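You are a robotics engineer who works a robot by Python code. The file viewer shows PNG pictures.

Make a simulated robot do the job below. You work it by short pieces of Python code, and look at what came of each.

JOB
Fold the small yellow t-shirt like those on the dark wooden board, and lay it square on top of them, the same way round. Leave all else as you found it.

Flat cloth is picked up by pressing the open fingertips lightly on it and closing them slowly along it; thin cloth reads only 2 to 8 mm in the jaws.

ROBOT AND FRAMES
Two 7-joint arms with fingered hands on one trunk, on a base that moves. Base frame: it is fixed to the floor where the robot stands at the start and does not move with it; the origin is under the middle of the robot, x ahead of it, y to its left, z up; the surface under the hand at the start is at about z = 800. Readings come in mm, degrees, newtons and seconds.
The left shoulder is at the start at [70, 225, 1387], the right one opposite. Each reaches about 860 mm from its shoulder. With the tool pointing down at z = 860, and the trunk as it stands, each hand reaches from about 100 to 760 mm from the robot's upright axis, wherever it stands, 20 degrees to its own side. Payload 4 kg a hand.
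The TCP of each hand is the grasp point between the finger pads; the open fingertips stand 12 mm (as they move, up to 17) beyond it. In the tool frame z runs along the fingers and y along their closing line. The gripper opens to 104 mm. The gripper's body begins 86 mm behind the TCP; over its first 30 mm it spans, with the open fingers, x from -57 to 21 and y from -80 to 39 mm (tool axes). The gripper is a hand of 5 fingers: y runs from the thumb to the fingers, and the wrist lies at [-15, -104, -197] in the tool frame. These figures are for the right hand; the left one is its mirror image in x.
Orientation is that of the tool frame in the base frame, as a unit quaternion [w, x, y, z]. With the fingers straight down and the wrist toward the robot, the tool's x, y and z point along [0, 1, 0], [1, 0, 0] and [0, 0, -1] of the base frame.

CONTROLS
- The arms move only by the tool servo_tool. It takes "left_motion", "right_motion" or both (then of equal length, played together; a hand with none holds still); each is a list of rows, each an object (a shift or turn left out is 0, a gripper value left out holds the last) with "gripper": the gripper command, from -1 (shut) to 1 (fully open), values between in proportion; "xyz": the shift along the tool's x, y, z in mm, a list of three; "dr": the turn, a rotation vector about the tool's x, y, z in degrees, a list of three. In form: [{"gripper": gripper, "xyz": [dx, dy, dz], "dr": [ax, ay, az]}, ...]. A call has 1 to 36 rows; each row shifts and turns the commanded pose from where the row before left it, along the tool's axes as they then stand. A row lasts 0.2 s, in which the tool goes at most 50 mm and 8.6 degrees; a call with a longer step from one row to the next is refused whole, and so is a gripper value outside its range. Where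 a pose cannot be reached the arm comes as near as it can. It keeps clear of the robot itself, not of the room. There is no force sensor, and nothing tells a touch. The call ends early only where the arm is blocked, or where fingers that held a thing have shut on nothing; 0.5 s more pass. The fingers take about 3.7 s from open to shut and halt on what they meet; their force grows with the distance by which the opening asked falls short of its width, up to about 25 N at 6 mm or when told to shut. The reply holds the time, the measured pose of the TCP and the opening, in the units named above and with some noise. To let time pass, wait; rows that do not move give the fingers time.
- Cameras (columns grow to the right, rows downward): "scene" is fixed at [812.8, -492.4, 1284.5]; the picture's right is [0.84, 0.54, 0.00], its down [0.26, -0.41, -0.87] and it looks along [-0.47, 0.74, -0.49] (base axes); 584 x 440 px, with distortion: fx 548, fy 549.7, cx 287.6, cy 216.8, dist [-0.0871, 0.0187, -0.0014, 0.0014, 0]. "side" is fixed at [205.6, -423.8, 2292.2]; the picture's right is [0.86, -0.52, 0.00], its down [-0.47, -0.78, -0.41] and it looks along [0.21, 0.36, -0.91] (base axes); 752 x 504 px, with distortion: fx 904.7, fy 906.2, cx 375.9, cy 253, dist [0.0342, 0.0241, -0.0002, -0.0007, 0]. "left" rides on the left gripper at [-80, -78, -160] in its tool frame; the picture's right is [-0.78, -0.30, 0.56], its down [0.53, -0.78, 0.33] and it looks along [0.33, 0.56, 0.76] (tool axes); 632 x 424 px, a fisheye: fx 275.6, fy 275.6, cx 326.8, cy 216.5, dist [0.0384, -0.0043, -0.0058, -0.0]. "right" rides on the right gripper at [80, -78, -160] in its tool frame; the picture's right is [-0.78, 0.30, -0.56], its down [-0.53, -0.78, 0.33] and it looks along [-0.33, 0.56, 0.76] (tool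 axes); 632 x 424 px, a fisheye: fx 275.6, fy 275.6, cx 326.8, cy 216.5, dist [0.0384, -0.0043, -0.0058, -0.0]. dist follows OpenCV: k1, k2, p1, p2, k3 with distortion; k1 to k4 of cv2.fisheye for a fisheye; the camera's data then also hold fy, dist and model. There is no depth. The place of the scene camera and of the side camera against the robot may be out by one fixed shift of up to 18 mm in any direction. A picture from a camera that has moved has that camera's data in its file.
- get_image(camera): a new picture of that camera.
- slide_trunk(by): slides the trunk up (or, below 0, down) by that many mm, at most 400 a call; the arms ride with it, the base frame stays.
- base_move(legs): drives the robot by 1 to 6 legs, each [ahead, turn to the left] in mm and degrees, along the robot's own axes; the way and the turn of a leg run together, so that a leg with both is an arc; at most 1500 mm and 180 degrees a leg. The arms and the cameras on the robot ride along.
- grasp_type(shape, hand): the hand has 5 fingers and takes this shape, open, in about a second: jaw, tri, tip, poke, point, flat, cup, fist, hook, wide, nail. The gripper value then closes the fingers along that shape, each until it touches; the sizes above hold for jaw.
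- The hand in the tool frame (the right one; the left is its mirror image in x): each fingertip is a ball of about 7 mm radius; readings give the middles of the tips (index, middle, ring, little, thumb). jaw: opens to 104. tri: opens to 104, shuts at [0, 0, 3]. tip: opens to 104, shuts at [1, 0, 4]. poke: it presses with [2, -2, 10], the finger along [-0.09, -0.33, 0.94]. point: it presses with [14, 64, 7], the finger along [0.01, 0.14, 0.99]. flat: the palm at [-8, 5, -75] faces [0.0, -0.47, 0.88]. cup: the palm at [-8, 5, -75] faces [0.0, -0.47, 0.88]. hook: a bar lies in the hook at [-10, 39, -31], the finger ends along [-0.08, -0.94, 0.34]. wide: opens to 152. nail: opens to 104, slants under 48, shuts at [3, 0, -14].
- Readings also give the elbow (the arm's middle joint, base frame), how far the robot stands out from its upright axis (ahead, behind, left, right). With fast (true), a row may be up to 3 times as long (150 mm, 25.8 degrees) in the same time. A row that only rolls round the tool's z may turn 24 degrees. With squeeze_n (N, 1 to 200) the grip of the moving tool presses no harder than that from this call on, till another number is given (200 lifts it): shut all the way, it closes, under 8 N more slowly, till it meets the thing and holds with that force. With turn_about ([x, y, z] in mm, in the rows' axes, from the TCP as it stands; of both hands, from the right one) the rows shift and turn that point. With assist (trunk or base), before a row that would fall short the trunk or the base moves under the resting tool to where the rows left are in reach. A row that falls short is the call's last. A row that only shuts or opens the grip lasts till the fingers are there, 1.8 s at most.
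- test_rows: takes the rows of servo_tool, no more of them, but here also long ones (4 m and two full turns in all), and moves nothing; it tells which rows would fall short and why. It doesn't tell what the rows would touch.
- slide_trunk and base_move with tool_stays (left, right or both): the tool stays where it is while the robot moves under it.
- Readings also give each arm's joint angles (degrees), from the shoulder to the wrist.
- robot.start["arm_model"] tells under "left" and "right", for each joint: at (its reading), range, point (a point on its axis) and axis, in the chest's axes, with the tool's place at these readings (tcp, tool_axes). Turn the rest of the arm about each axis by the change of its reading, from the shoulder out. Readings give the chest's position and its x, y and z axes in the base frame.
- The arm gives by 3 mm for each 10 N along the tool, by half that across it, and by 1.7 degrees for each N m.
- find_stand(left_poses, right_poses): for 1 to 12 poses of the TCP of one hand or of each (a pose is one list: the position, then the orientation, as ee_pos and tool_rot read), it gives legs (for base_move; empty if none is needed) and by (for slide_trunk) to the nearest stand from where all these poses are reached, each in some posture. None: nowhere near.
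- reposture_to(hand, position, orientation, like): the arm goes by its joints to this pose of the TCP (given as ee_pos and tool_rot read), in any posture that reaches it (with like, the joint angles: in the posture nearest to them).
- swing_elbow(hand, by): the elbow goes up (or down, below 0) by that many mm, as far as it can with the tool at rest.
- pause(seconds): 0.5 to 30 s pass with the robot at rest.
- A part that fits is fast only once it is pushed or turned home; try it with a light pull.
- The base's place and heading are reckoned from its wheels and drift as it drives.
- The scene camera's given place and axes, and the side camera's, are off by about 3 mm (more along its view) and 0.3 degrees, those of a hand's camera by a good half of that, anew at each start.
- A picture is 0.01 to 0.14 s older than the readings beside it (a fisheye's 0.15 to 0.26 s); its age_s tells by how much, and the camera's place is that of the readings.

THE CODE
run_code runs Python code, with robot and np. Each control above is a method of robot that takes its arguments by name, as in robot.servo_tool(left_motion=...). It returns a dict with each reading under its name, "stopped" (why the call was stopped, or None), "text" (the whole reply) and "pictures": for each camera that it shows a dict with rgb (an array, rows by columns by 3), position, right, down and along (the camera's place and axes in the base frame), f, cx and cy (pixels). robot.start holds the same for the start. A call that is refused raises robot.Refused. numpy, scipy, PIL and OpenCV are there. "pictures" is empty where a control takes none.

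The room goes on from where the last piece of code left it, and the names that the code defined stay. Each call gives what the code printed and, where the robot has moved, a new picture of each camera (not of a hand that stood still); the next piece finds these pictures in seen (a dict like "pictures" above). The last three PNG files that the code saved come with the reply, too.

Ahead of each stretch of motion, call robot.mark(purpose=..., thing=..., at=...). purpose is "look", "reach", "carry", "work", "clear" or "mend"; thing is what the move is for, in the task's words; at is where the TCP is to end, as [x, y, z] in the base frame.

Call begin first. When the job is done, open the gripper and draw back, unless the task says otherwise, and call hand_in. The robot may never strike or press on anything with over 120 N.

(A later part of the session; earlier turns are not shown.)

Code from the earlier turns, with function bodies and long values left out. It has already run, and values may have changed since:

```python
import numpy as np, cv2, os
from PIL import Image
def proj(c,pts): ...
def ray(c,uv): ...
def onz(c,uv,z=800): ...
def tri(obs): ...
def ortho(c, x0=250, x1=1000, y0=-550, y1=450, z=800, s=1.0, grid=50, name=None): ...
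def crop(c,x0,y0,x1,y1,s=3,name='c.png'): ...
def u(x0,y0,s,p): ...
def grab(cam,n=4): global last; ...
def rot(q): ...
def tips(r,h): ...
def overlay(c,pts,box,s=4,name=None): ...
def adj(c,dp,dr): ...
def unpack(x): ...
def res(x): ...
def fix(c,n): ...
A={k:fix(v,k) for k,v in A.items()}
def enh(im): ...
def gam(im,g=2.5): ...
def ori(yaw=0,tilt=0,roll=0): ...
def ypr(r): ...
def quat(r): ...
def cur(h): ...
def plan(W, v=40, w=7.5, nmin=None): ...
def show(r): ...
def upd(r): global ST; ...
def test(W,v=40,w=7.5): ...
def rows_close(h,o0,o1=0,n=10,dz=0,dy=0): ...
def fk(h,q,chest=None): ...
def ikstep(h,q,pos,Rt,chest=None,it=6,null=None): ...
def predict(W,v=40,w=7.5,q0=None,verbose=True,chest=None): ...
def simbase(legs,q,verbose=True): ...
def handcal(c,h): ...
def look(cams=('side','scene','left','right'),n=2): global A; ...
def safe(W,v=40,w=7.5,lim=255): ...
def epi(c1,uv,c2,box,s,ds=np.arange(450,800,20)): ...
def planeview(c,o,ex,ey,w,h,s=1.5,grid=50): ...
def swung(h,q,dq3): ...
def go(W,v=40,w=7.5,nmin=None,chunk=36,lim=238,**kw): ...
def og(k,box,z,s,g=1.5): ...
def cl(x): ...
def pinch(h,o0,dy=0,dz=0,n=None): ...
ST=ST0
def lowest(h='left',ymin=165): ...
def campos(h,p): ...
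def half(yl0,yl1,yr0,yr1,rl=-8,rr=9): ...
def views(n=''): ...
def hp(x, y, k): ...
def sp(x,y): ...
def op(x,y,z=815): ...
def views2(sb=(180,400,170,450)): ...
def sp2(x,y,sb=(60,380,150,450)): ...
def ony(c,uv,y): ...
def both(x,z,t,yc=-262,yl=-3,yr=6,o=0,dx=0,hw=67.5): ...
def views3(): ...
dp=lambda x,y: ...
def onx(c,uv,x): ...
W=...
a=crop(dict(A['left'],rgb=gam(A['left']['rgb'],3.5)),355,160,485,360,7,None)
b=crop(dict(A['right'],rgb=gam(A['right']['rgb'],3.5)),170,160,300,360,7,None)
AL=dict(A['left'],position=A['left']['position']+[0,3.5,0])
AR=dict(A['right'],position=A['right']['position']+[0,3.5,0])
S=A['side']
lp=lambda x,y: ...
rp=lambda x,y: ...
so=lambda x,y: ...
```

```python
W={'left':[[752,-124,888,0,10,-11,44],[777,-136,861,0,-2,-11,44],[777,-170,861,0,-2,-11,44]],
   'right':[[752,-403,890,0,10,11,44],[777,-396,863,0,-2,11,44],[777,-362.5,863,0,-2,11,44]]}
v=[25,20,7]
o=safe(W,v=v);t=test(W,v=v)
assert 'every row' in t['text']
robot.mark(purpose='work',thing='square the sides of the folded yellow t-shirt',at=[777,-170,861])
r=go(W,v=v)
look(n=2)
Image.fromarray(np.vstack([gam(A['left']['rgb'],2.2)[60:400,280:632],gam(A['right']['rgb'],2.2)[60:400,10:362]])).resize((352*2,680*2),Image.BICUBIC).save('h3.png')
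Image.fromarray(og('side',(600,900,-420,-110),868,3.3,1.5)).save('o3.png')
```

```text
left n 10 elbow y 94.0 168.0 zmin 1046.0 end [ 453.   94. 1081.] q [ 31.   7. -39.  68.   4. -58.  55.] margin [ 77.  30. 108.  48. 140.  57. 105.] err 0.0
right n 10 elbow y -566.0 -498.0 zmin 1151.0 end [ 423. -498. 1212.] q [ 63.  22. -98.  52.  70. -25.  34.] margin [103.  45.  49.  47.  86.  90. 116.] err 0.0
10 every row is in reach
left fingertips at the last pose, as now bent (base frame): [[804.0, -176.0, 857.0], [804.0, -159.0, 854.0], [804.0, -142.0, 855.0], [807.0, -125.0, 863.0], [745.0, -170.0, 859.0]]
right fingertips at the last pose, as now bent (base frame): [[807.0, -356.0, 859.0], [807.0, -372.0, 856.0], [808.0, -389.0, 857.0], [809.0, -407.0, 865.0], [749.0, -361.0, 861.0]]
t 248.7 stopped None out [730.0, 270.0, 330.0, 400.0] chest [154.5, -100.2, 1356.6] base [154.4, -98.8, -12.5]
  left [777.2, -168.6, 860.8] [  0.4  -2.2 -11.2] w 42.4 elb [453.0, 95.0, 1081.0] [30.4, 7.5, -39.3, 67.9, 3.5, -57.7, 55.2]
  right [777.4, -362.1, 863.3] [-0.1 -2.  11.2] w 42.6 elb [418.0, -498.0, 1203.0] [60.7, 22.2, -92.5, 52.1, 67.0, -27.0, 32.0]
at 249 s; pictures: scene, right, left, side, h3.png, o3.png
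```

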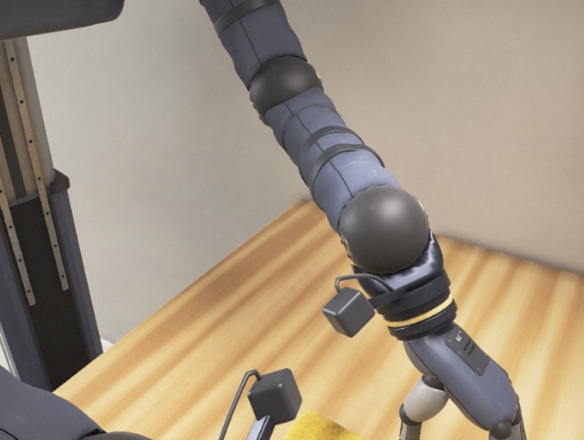

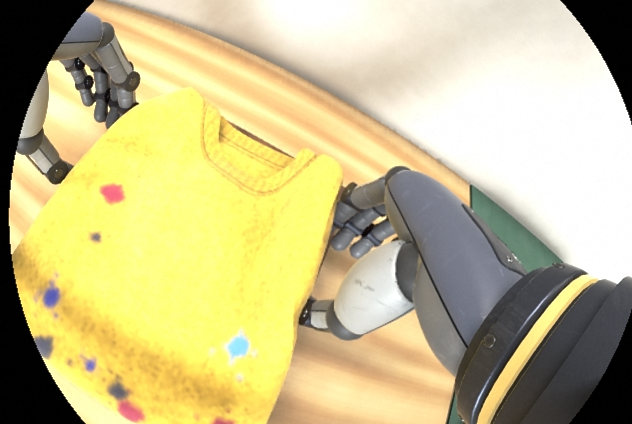

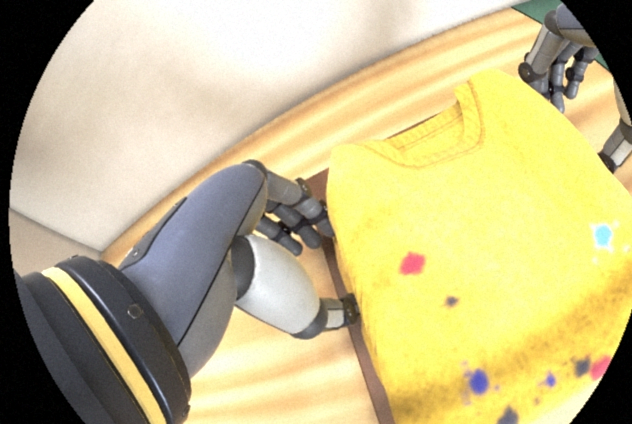

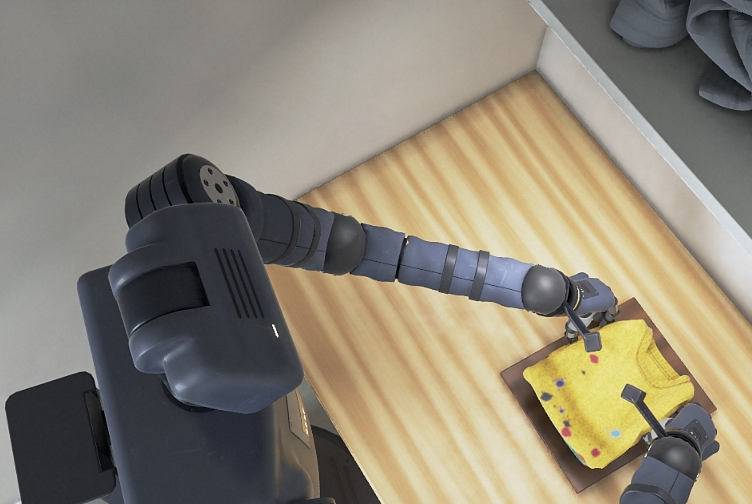

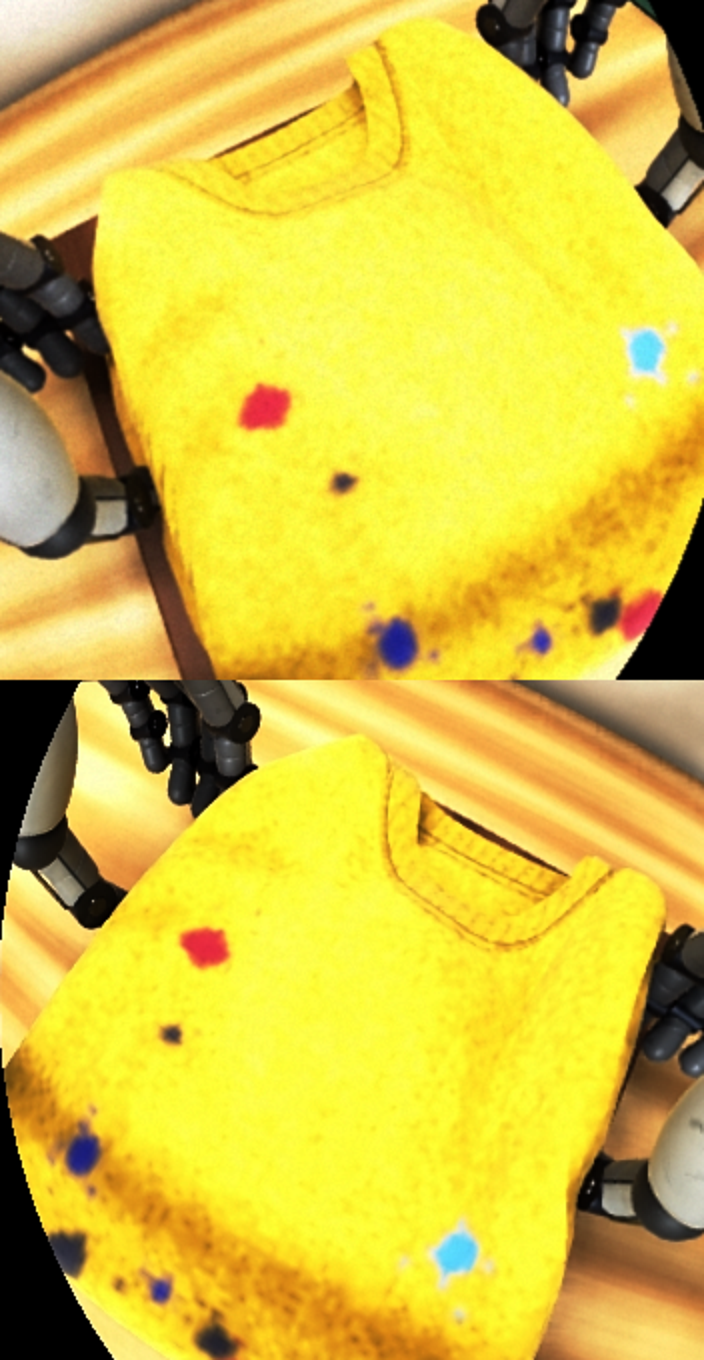

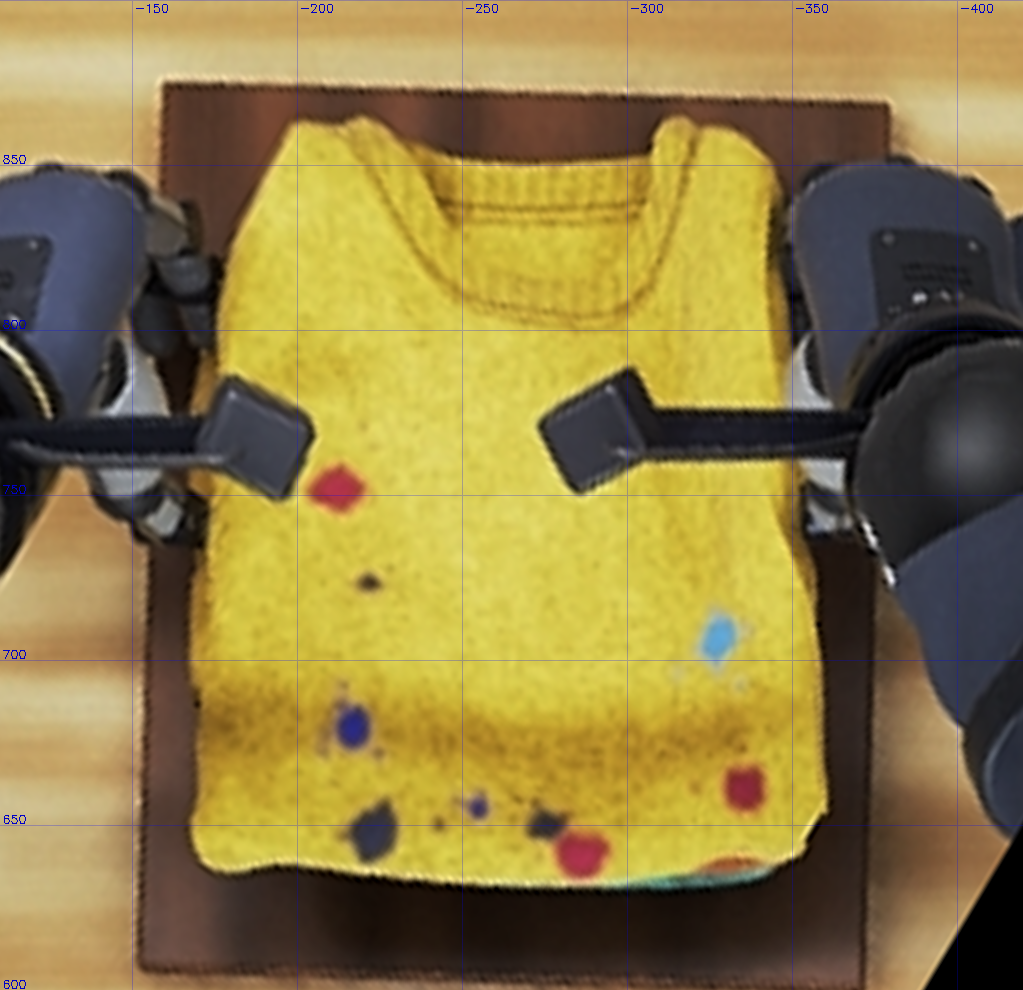

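```python
W={'left':[[776,-145,862,0,-1,-11,44],[760,-125,905,0,8,-11,44]],
   'right':[[776,-387,864,0,-1,11,44],[760,-405,905,0,8,11,44]]}
robot.mark(purpose='clear',thing='folded yellow t-shirt',at=[760,-125,905])
r=go(W,v=[10,25])
look(n=3)
Image.fromarray(np.vstack([gam(A['left']['rgb'],2.5)[60:424,280:632],gam(A['right']['rgb'],2.5)[60:424,10:362]])).resize((int(352*2.4),int(728*2.4)),Image.BICUBIC).save('h4.png')
Image.fromarray(og('side',(600,900,-400,-130),868,4,1.8)).save('o4.png')
```

```text
t 251.0 stopped None out [720.0, 270.0, 380.0, 470.0] chest [155.0, -100.5, 1356.7] base [154.4, -98.7, -12.5]
  left [759.1, -125.3, 905.7] [ -0.1   7.7 -10.8] w 42.3 elb [417.0, 153.0, 1064.0] [21.5, 16.0, -37.9, 88.7, -4.0, -60.2, 57.8]
  right [759.6, -404.1, 905.1] [-0.2  7.8 10.7] w 43.1 elb [368.0, -560.0, 1211.0] [58.4, 36.0, -87.8, 70.5, 44.5, -23.3, 48.5]
at 251 s; pictures: scene, right, left, side, h4.png, o4.png
```

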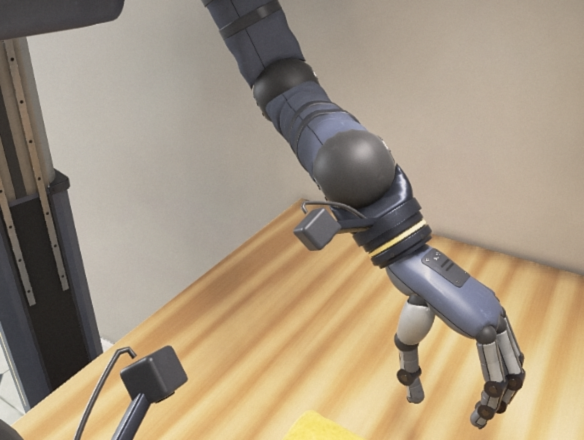

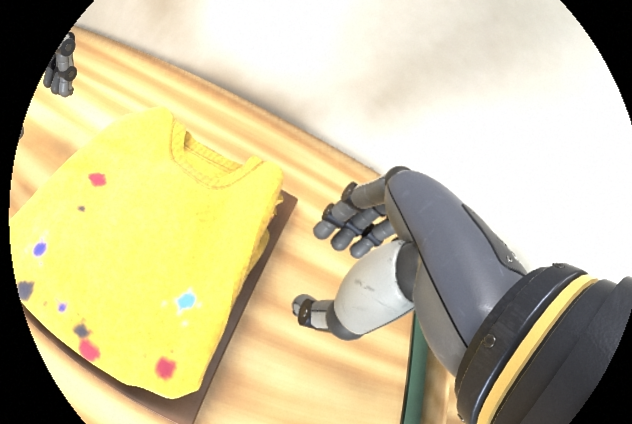

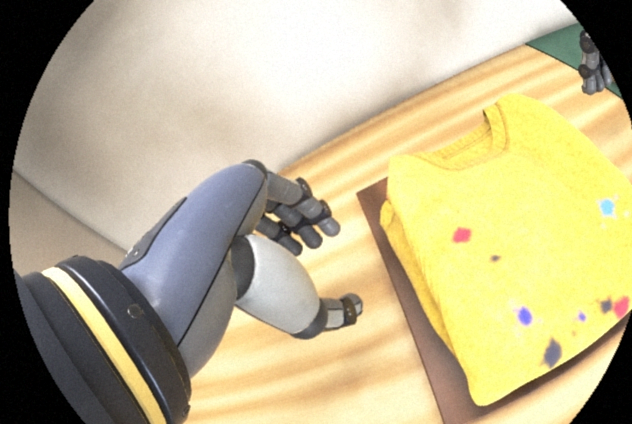

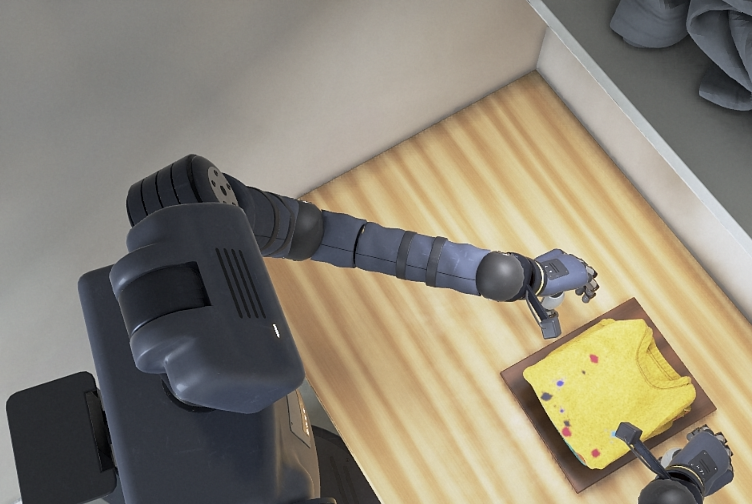

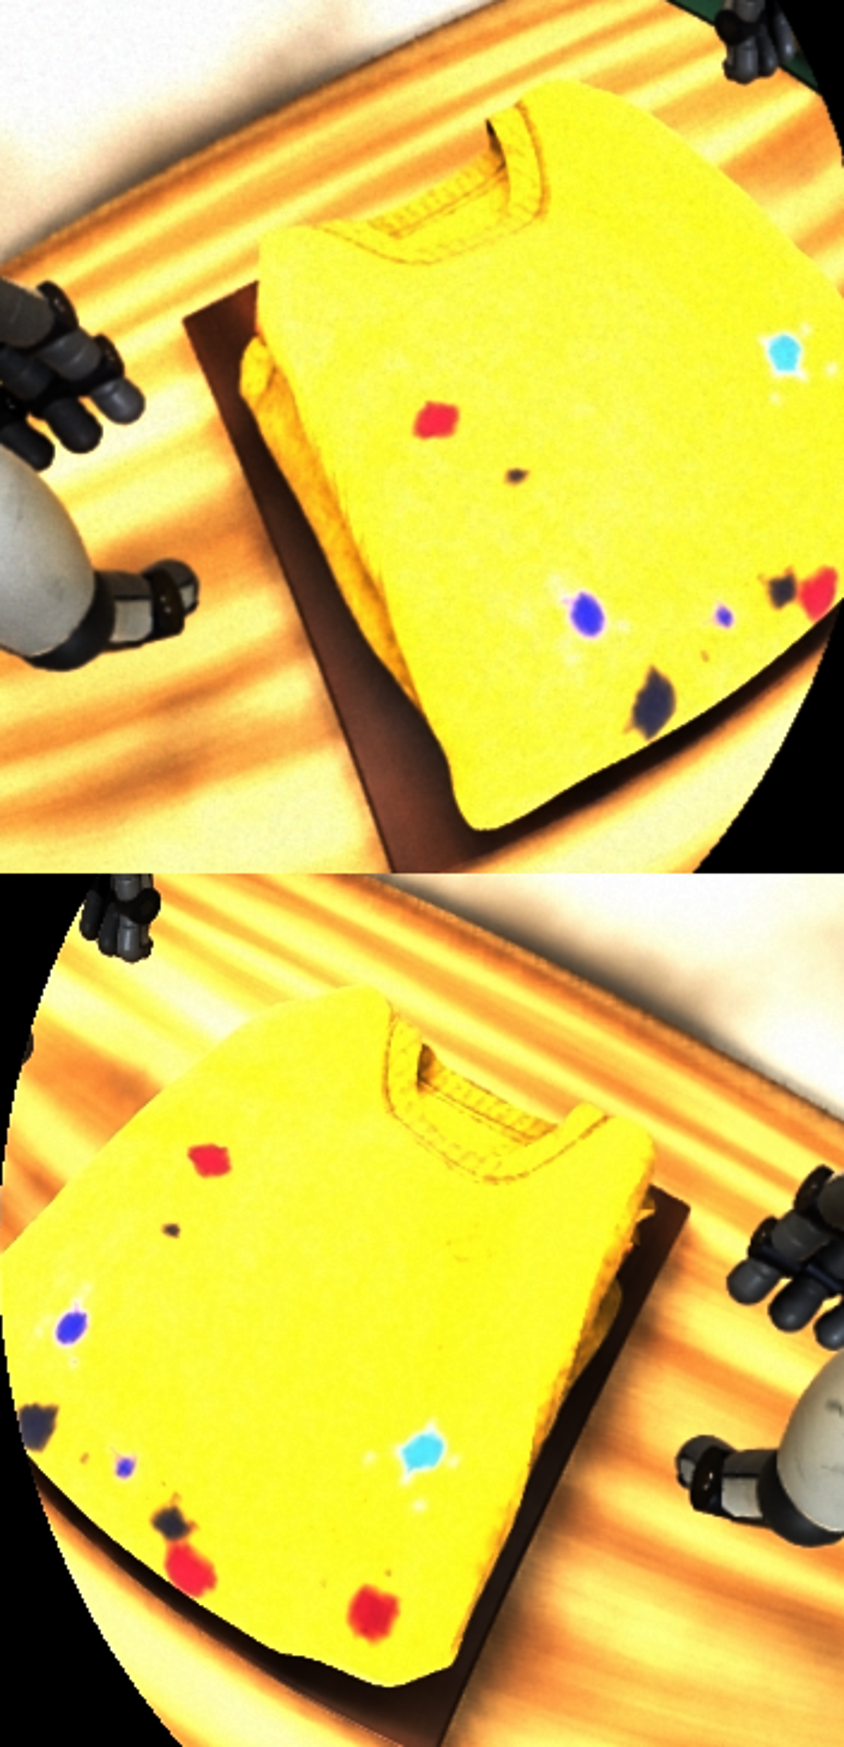

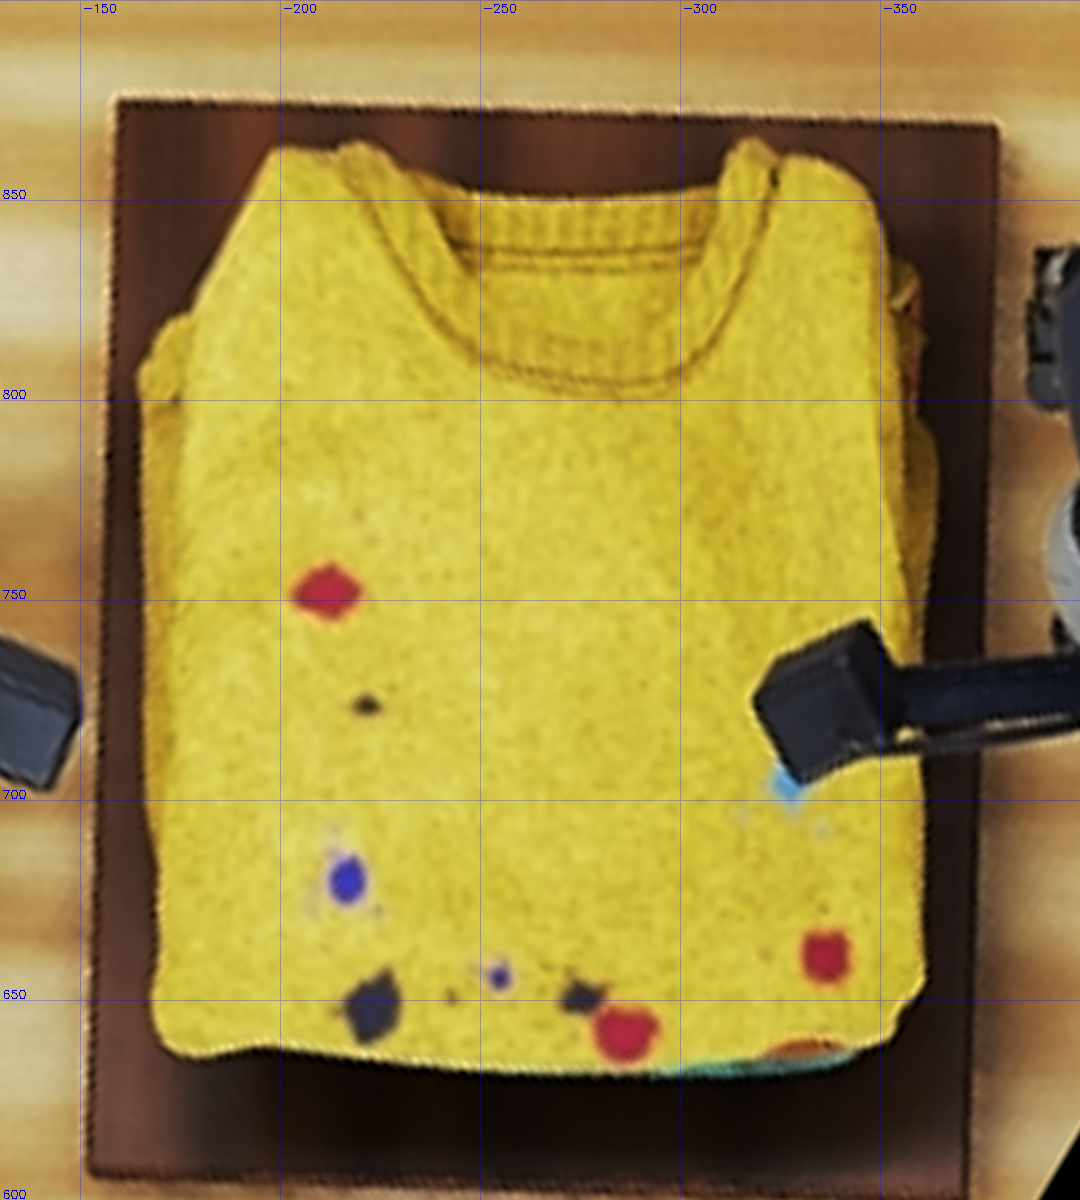

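```python
AL=dict(A['left'],position=A['left']['position']+[0,3.5,0]);AR=dict(A['right'],position=A['right']['position']+[0,3.5,0]);S=A['side']
lp=lambda x,y:(280+x/2.4-.3,60+y/2.4-.3);rp=lambda x,y:(10+x/2.4-.3,60+(y-873.6)/2.4-.3)
so=lambda x,y:proj(S,np.array([[900-y/4,-130-x/4,868]]))[0]
for nm,l,r_,d in [('red far',(436,420),(209,1160),(327,592)),('dark',(516,476),(172,1230),(367,706)),('violet',(587,614),(71,1327),(348,880)),('cyan',(785,354),(422,1451),None),('small',(723,616),(125,1467),(500,977)),('collarR seam',(524,100),(608,1117),(777,165)),('collarL seam',(320,230),(388,1003),(338,152)),('shoulder L',(268,234),(360,984),(272,150))]:
    print(nm,tri([(AL,lp(*l)),(AR,rp(*r_))]+([(S,so(*d))] if d else [])))
for y in (-185,-195,-205): print('L ridge',ony(AR,rp(270,1003),y),ony(AR,rp(200,1058),y),ony(AR,rp(110,1140),y))
for y in (-335,-345): print('R ridge',ony(AL,lp(570,80),y),ony(AL,lp(660,122),y),ony(AL,lp(750,195),y))
```

```text
red far (array([ 748.7, -213.7,  877.8]), [0.7, 0.4, 0.7])
dark (array([ 719.7, -224. ,  880.4]), [0.5, 0.4, 0.9])
violet (array([ 675.5, -219.8,  884.2]), [0.7, 0.3, 1.0])
cyan (array([ 704.9, -328.9,  874.9]), [0.2, 0.2])
small (array([ 654.4, -256. ,  875.1]), [0.6, 0.4, 0.9])
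collarR seam (array([ 848.9, -326. ,  885. ]), [1.2, 1.8, 2.0])
collarL seam (array([ 851.9, -218. ,  878.1]), [6.4, 2.0, 5.3])
shoulder L (array([ 854.1, -200.6,  881.1]), [1.6, 1.8, 2.2])
L ridge [ 813. -185.  889.] [ 774. -185.  889.] [ 729. -185.  889.]
L ridge [ 803. -195.  899.] [ 767. -195.  899.] [ 725. -195.  899.]
L ridge [ 794. -205.  910.] [ 761. -205.  910.] [ 721. -205.  910.]
R ridge [ 828. -335.  903.] [ 782. -335.  911.] [ 741. -335.  911.]
R ridge [ 839. -345.  893.] [ 790. -345.  902.] [ 746. -345.  901.]
at 251 s; pictures: none, as the robot has not moved
```

```python
W={'left':[[778,-170,928,-6,2,-10,44],[787,-199,915,-10,-2,-10,44],[787,-199,876,-10,-2,-10,44],[787,-199,875,-10,-2,-10,44],[780,-195,925,-9,2,-10,46],[700,-160,965,-4,18,-11,52]],
   'right':[[778,-363,932,6,2,10,44],[789,-336,920,10,-2,10,44],[789,-336,877,10,-2,10,44],[789,-336,876,10,-2,10,44],[782,-340,928,9,2,10,46],[700,-372,965,4,18,11,52]]}
v=[30,25,14,10,25,35]
o=safe(W,v=v);t=test(W,v=v)
print([np.linalg.norm(campos('left',l)-campos('right',r_)).round() for l,r_ in zip(W['left'],W['right'])])
assert 'every row' in t['text']
robot.mark(purpose='work',thing='pat the folded yellow t-shirt flat',at=[787,-199,875])
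r=go({h:W[h][:4] for h in W},v=v[:4])
robot.mark(purpose='clear',thing='folded yellow t-shirt',at=[700,-160,965])
r=go({h:W[h][4:] for h in W},v=v[4:])
look(n=3)
Image.fromarray(np.vstack([gam(A['left']['rgb'],2.5)[100:424,300:632],gam(A['right']['rgb'],2.5)[100:424,10:342]])).resize((int(332*2.6),int(648*2.6)),Image.BICUBIC).save('h5.png')
Image.fromarray(og('side',(600,900,-400,-130),868,4,1.8)).save('o5.png')
```

```text
left n 13 elbow y 80.0 163.0 zmin 1052.0 end [ 387.  163. 1052.] q [ 16.  17. -44. 106. -17. -65.  62.] margin [ 82.  29. 103.  38. 147.  50. 110.] err 0.0
right n 13 elbow y -605.0 -479.0 zmin 1214.0 end [ 308. -605. 1219.] q [ 53.  49. -84.  97.  14. -27.  73.] margin [100.  41.  47.  45.  80.  85.  99.] err 0.0
13 every row is in reach
left fingertips at the last pose, as now bent (base frame): [[727.0, -169.0, 971.0], [729.0, -152.0, 968.0], [730.0, -135.0, 969.0], [731.0, -118.0, 978.0], [672.0, -159.0, 953.0]]
right fingertips at the last pose, as now bent (base frame): [[729.0, -364.0, 971.0], [731.0, -381.0, 968.0], [733.0, -397.0, 969.0], [732.0, -415.0, 977.0], [673.0, -374.0, 952.0]]
[np.float64(109.0), np.float64(62.0), np.float64(62.0), np.float64(62.0), np.float64(71.0), np.float64(134.0)]
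t 253.8 stopped None out [740.0, 270.0, 320.0, 380.0] chest [154.3, -100.3, 1355.7] base [154.4, -98.8, -12.5]
  left [786.9, -199.5, 875.2] [-10.   -1.7  -9.8] w 43.3 elb [473.0, 78.0, 1095.0] [35.3, 5.3, -40.9, 63.0, 10.3, -55.2, 43.4]
  right [789.3, -335.8, 875.8] [10.  -1.9  9.9] w 43.4 elb [434.0, -478.0, 1210.0] [63.0, 18.0, -93.4, 47.0, 82.8, -28.1, 10.1]
t 256.2 stopped None out [650.0, 270.0, 380.0, 530.0] chest [155.3, -100.6, 1356.0] base [154.3, -98.7, -12.5]
  left [698.4, -160.1, 966.0] [ -3.9  17.7 -11.2] w 51.2 elb [385.0, 163.0, 1051.0] [15.3, 16.7, -43.2, 106.6, -16.7, -65.5, 61.5]
  right [698.4, -373.5, 964.4] [ 4.  18.1 11.3] w 50.8 elb [296.0, -602.0, 1204.0] [48.1, 48.6, -76.9, 97.3, 17.1, -27.4, 65.5]
at 256 s; pictures: scene, right, left, side, h5.png, o5.png
```

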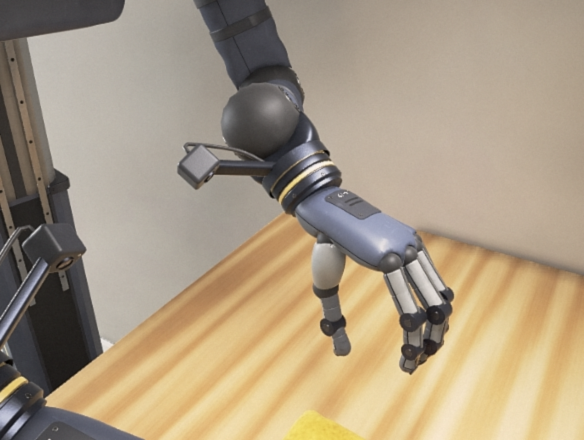

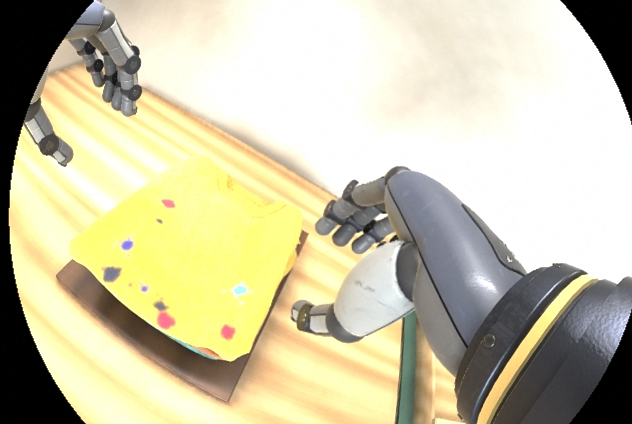

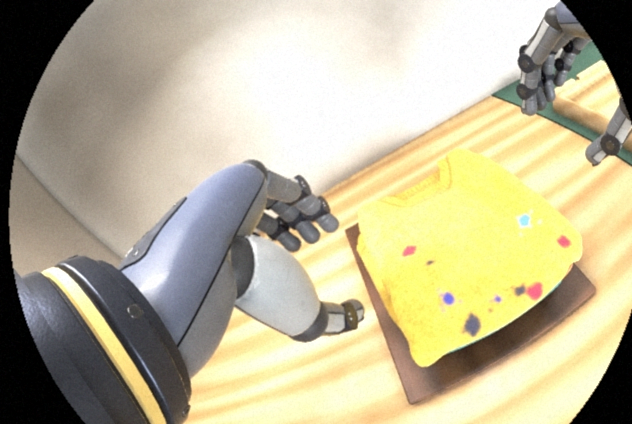

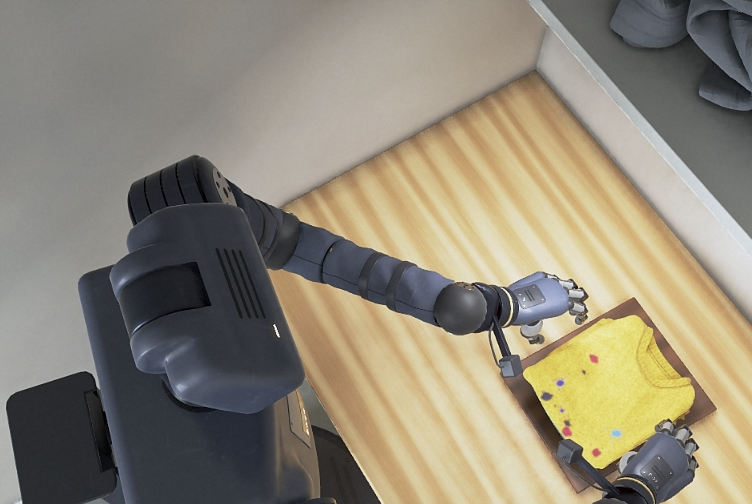

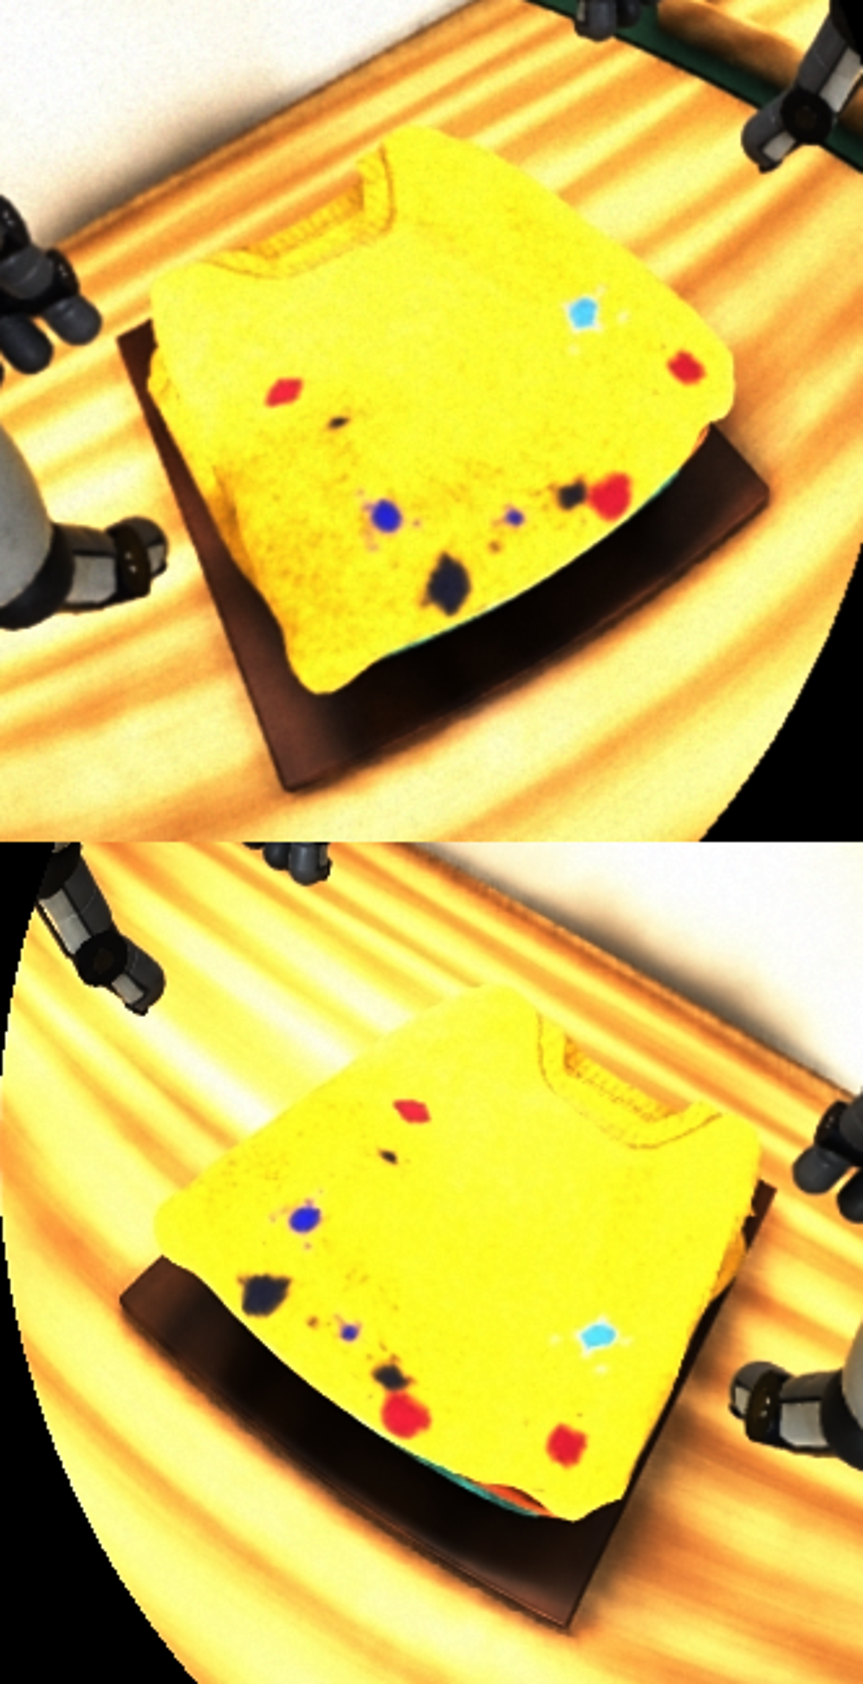

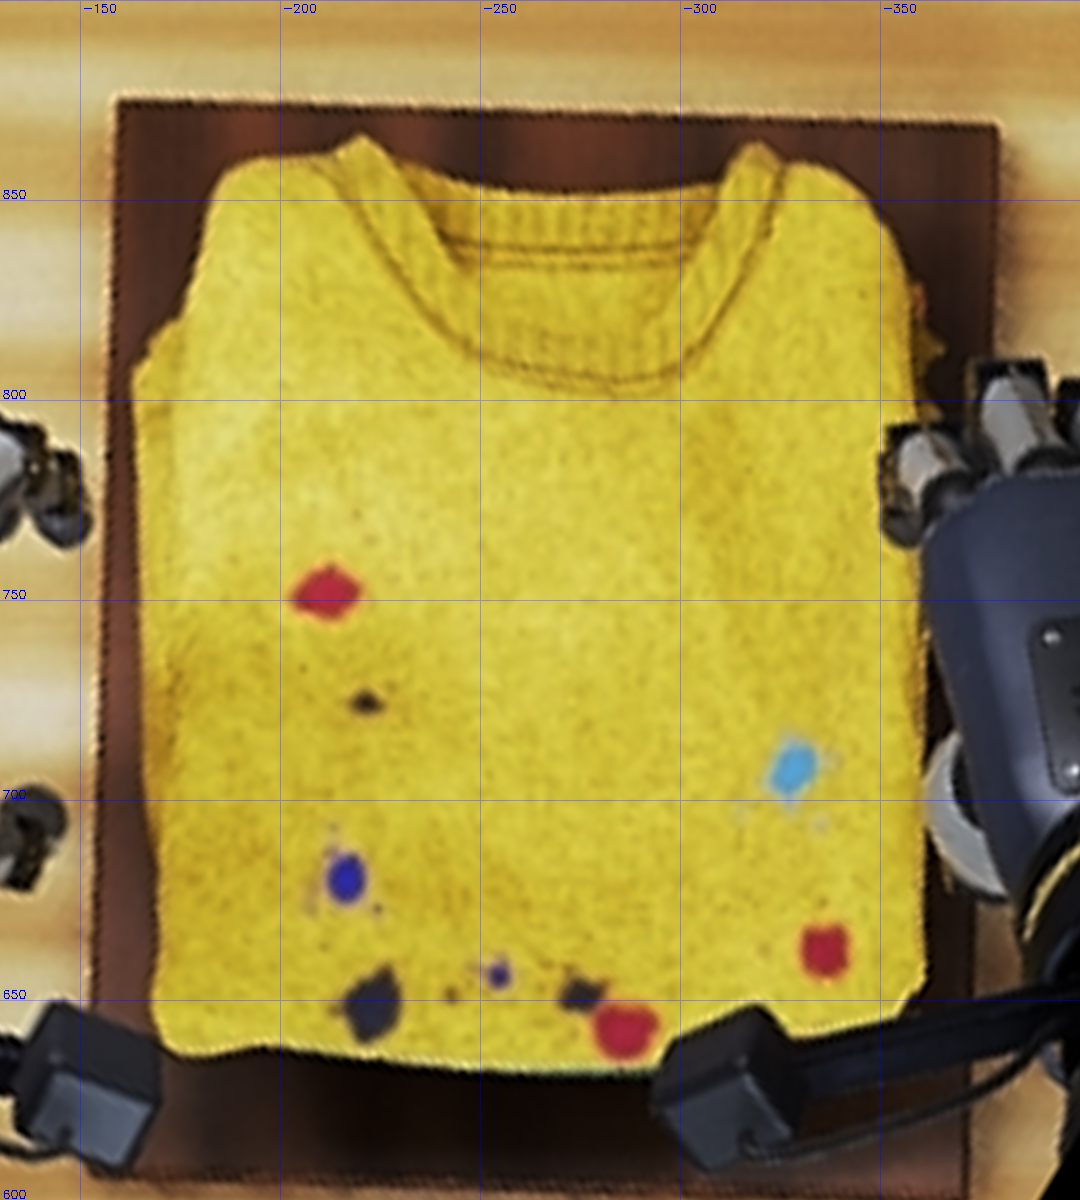

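```python
W={'left':[[690,-160,1015,-4,22,-11,104]],'right':[[690,-373,1015,4,22,11,104]]}
safe(W,v=6)
robot.mark(purpose='clear',thing='folded yellow t-shirt',at=[545,-128,1015])
r=go(W,v=6)
r=upd(robot.base_move(legs=[[-150,0]]))
look(n=4)
now=og('side',(590,910,-400,-125),868,3,1.5)
P0s=fix(dict(A['side']),'side') if False else None
ref=ortho(dict(A['side'],rgb=gam(robot.start['pictures']['side']['rgb'],1.5)),590,910,-400,-125,z=848,s=3)
Image.fromarray(np.hstack([ref,now])).save('o6.png')
Image.fromarray(np.vstack([gam(A['left']['rgb'],2.2)[140:380,330:600],gam(A['right']['rgb'],2.2)[140:380,60:330]])).resize((int(270*3.4),int(480*3.4)),Image.BICUBIC).save('h6.png')
Image.fromarray(np.hstack([robot.start['pictures']['side']['rgb'],A['side']['rgb']])).save('s6.png')
```

```text
left n 9 elbow y 163.0 164.0 zmin 1051.0 end [ 387.  163. 1052.] q [ 16.  17. -44. 114. -19. -71.  60.] margin [ 81.  40. 103.  30. 145.  44. 111.] err 0.0
right n 9 elbow y -616.0 -604.0 zmin 1205.0 end [ 281. -616. 1218.] q [ 48.  53. -74. 106.  15. -31.  67.] margin [114.  72.  70.  38. 147.  84. 105.] err 0.0
t 259.3 stopped None out [660.0, 270.0, 380.0, 550.0] chest [154.9, -100.5, 1356.0] base [154.4, -98.7, -12.5]
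  left [691.6, -159.5, 1013.7] [ -4.1  21.6 -11.2] w 98.0 elb [386.0, 163.0, 1052.0] [15.4, 16.7, -42.8, 113.8, -18.8, -70.1, 59.4]
  right [692.2, -372.6, 1015.4] [ 4.2 21.8 10.7] w 97.4 elb [284.0, -616.0, 1221.0] [49.9, 52.7, -75.3, 105.5, 15.3, -31.0, 67.8]
t 261.3 stopped None out [660.0, 270.0, 380.0, 550.0] chest [2.7, -67.8, 1356.1] base [4.4, -69.1, -12.4]
  left [540.4, -128.0, 1015.1] [ -4.3  22.2 -10.9] w 98.0 elb [237.0, 194.0, 1052.0] [15.5, 16.7, -43.0, 113.8, -19.2, -70.1, 59.3]
  right [540.0, -341.2, 1016.7] [ 4.  21.9 10.7] w 97.4 elb [133.0, -585.0, 1221.1] [49.9, 52.7, -75.3, 105.5, 15.3, -31.0, 67.8]
at 267 s; pictures: scene, right, left, side, o6.png, h6.png, s6.png
```

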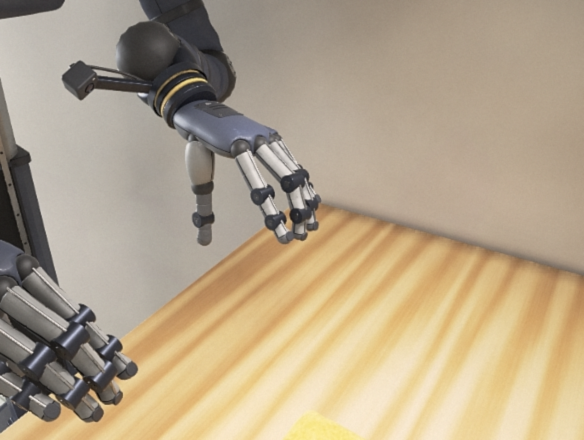

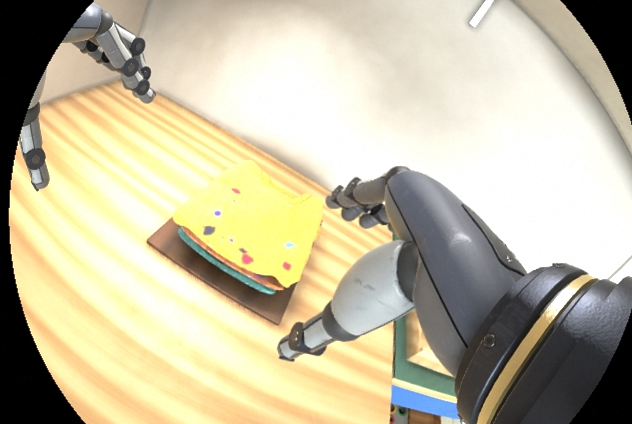

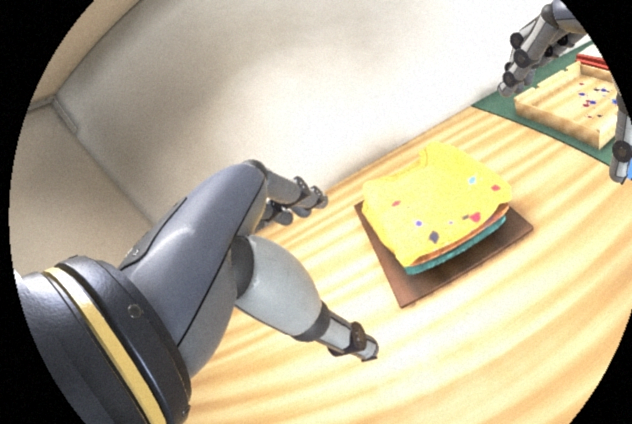

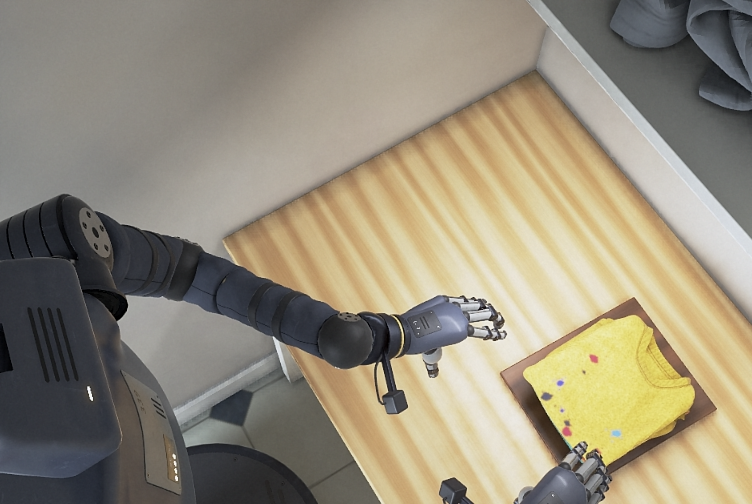

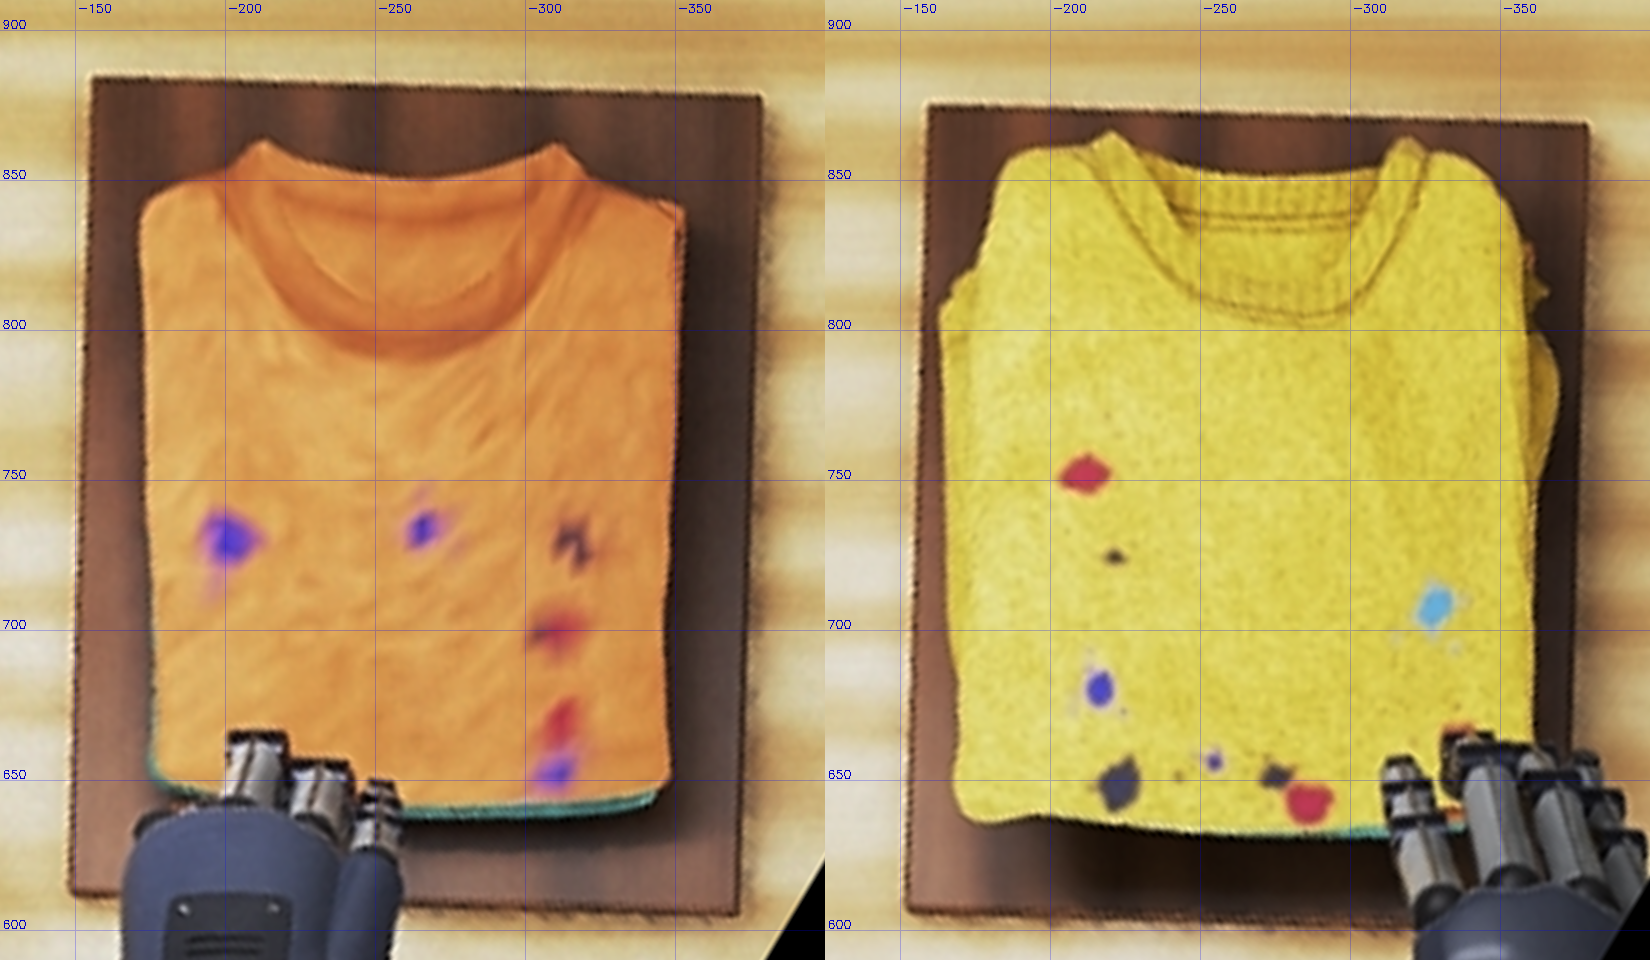

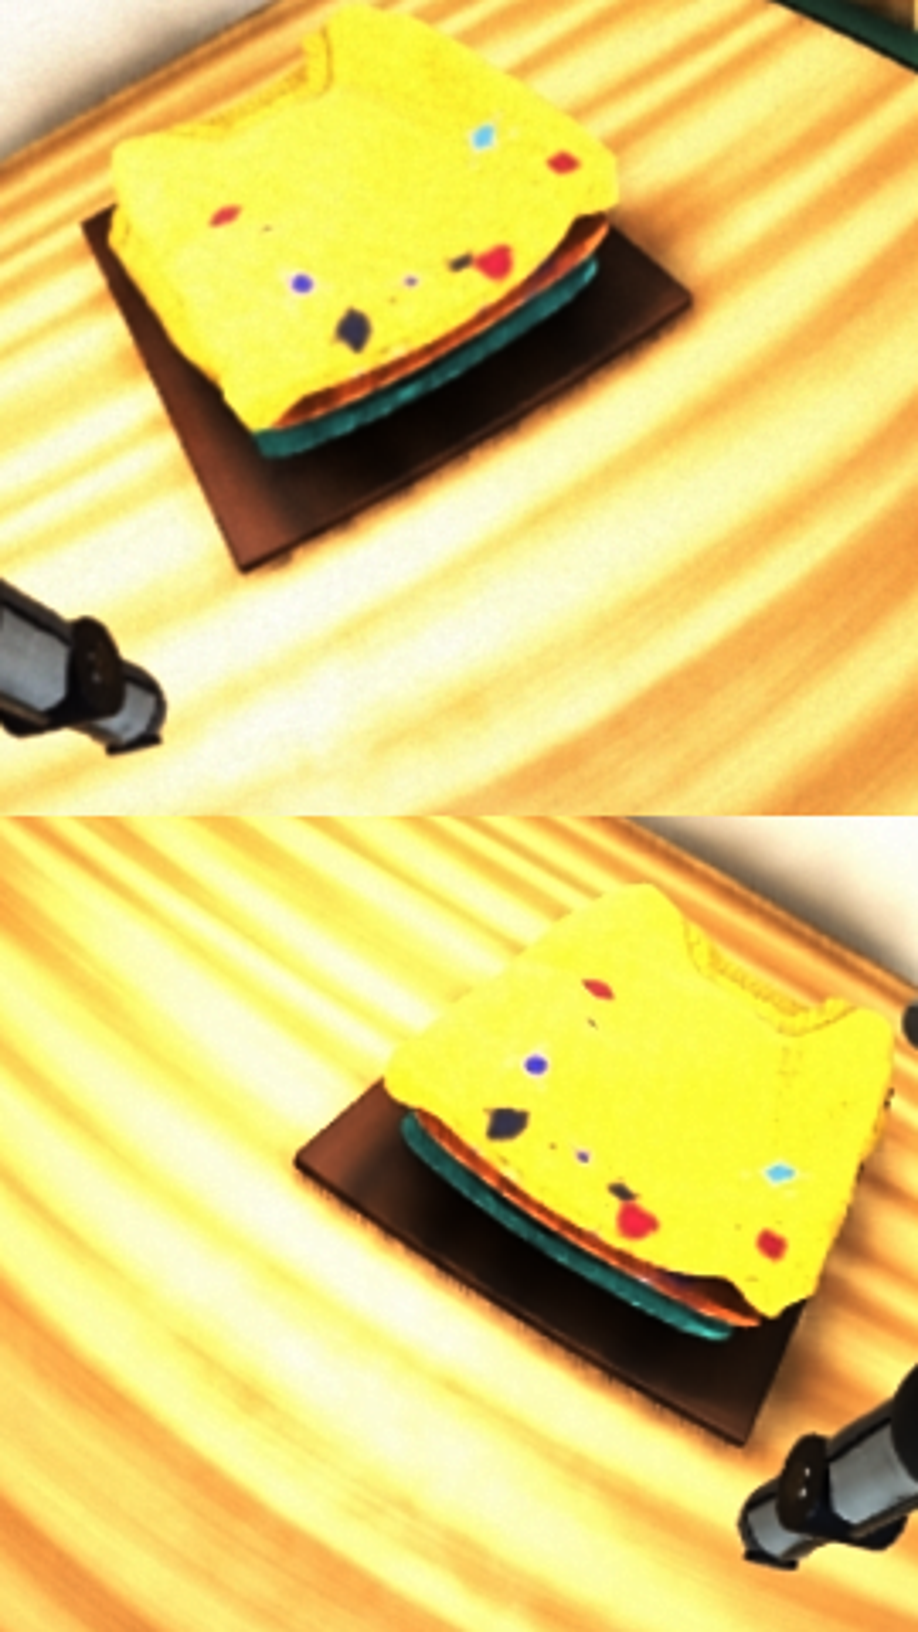

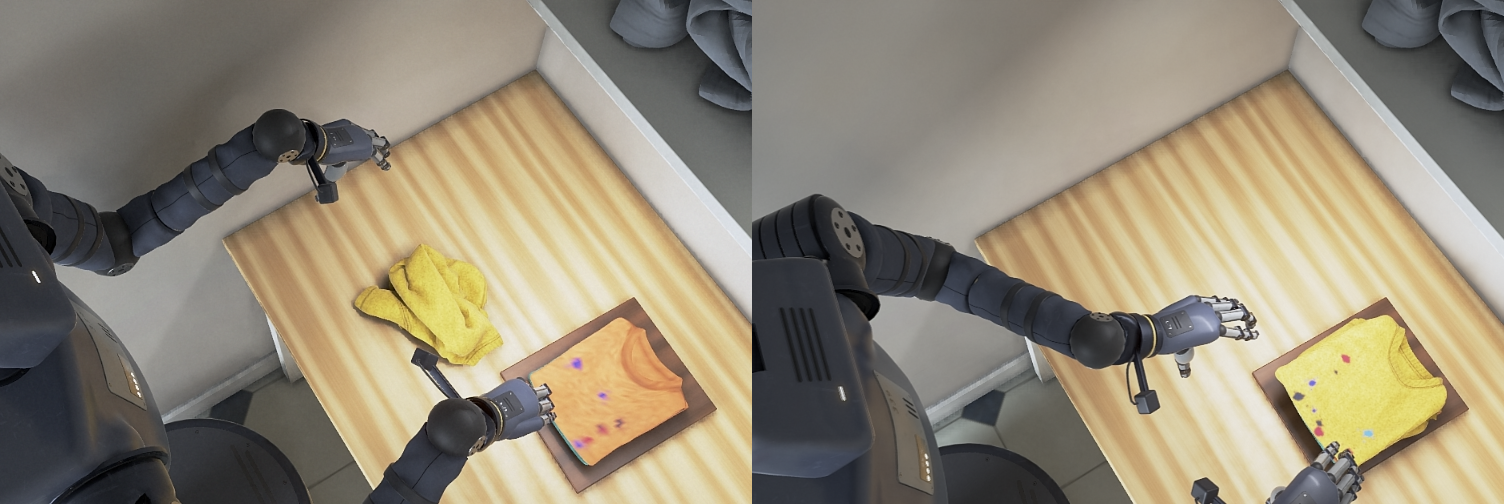

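Request:
hand_in()

```text
Handed in.
```

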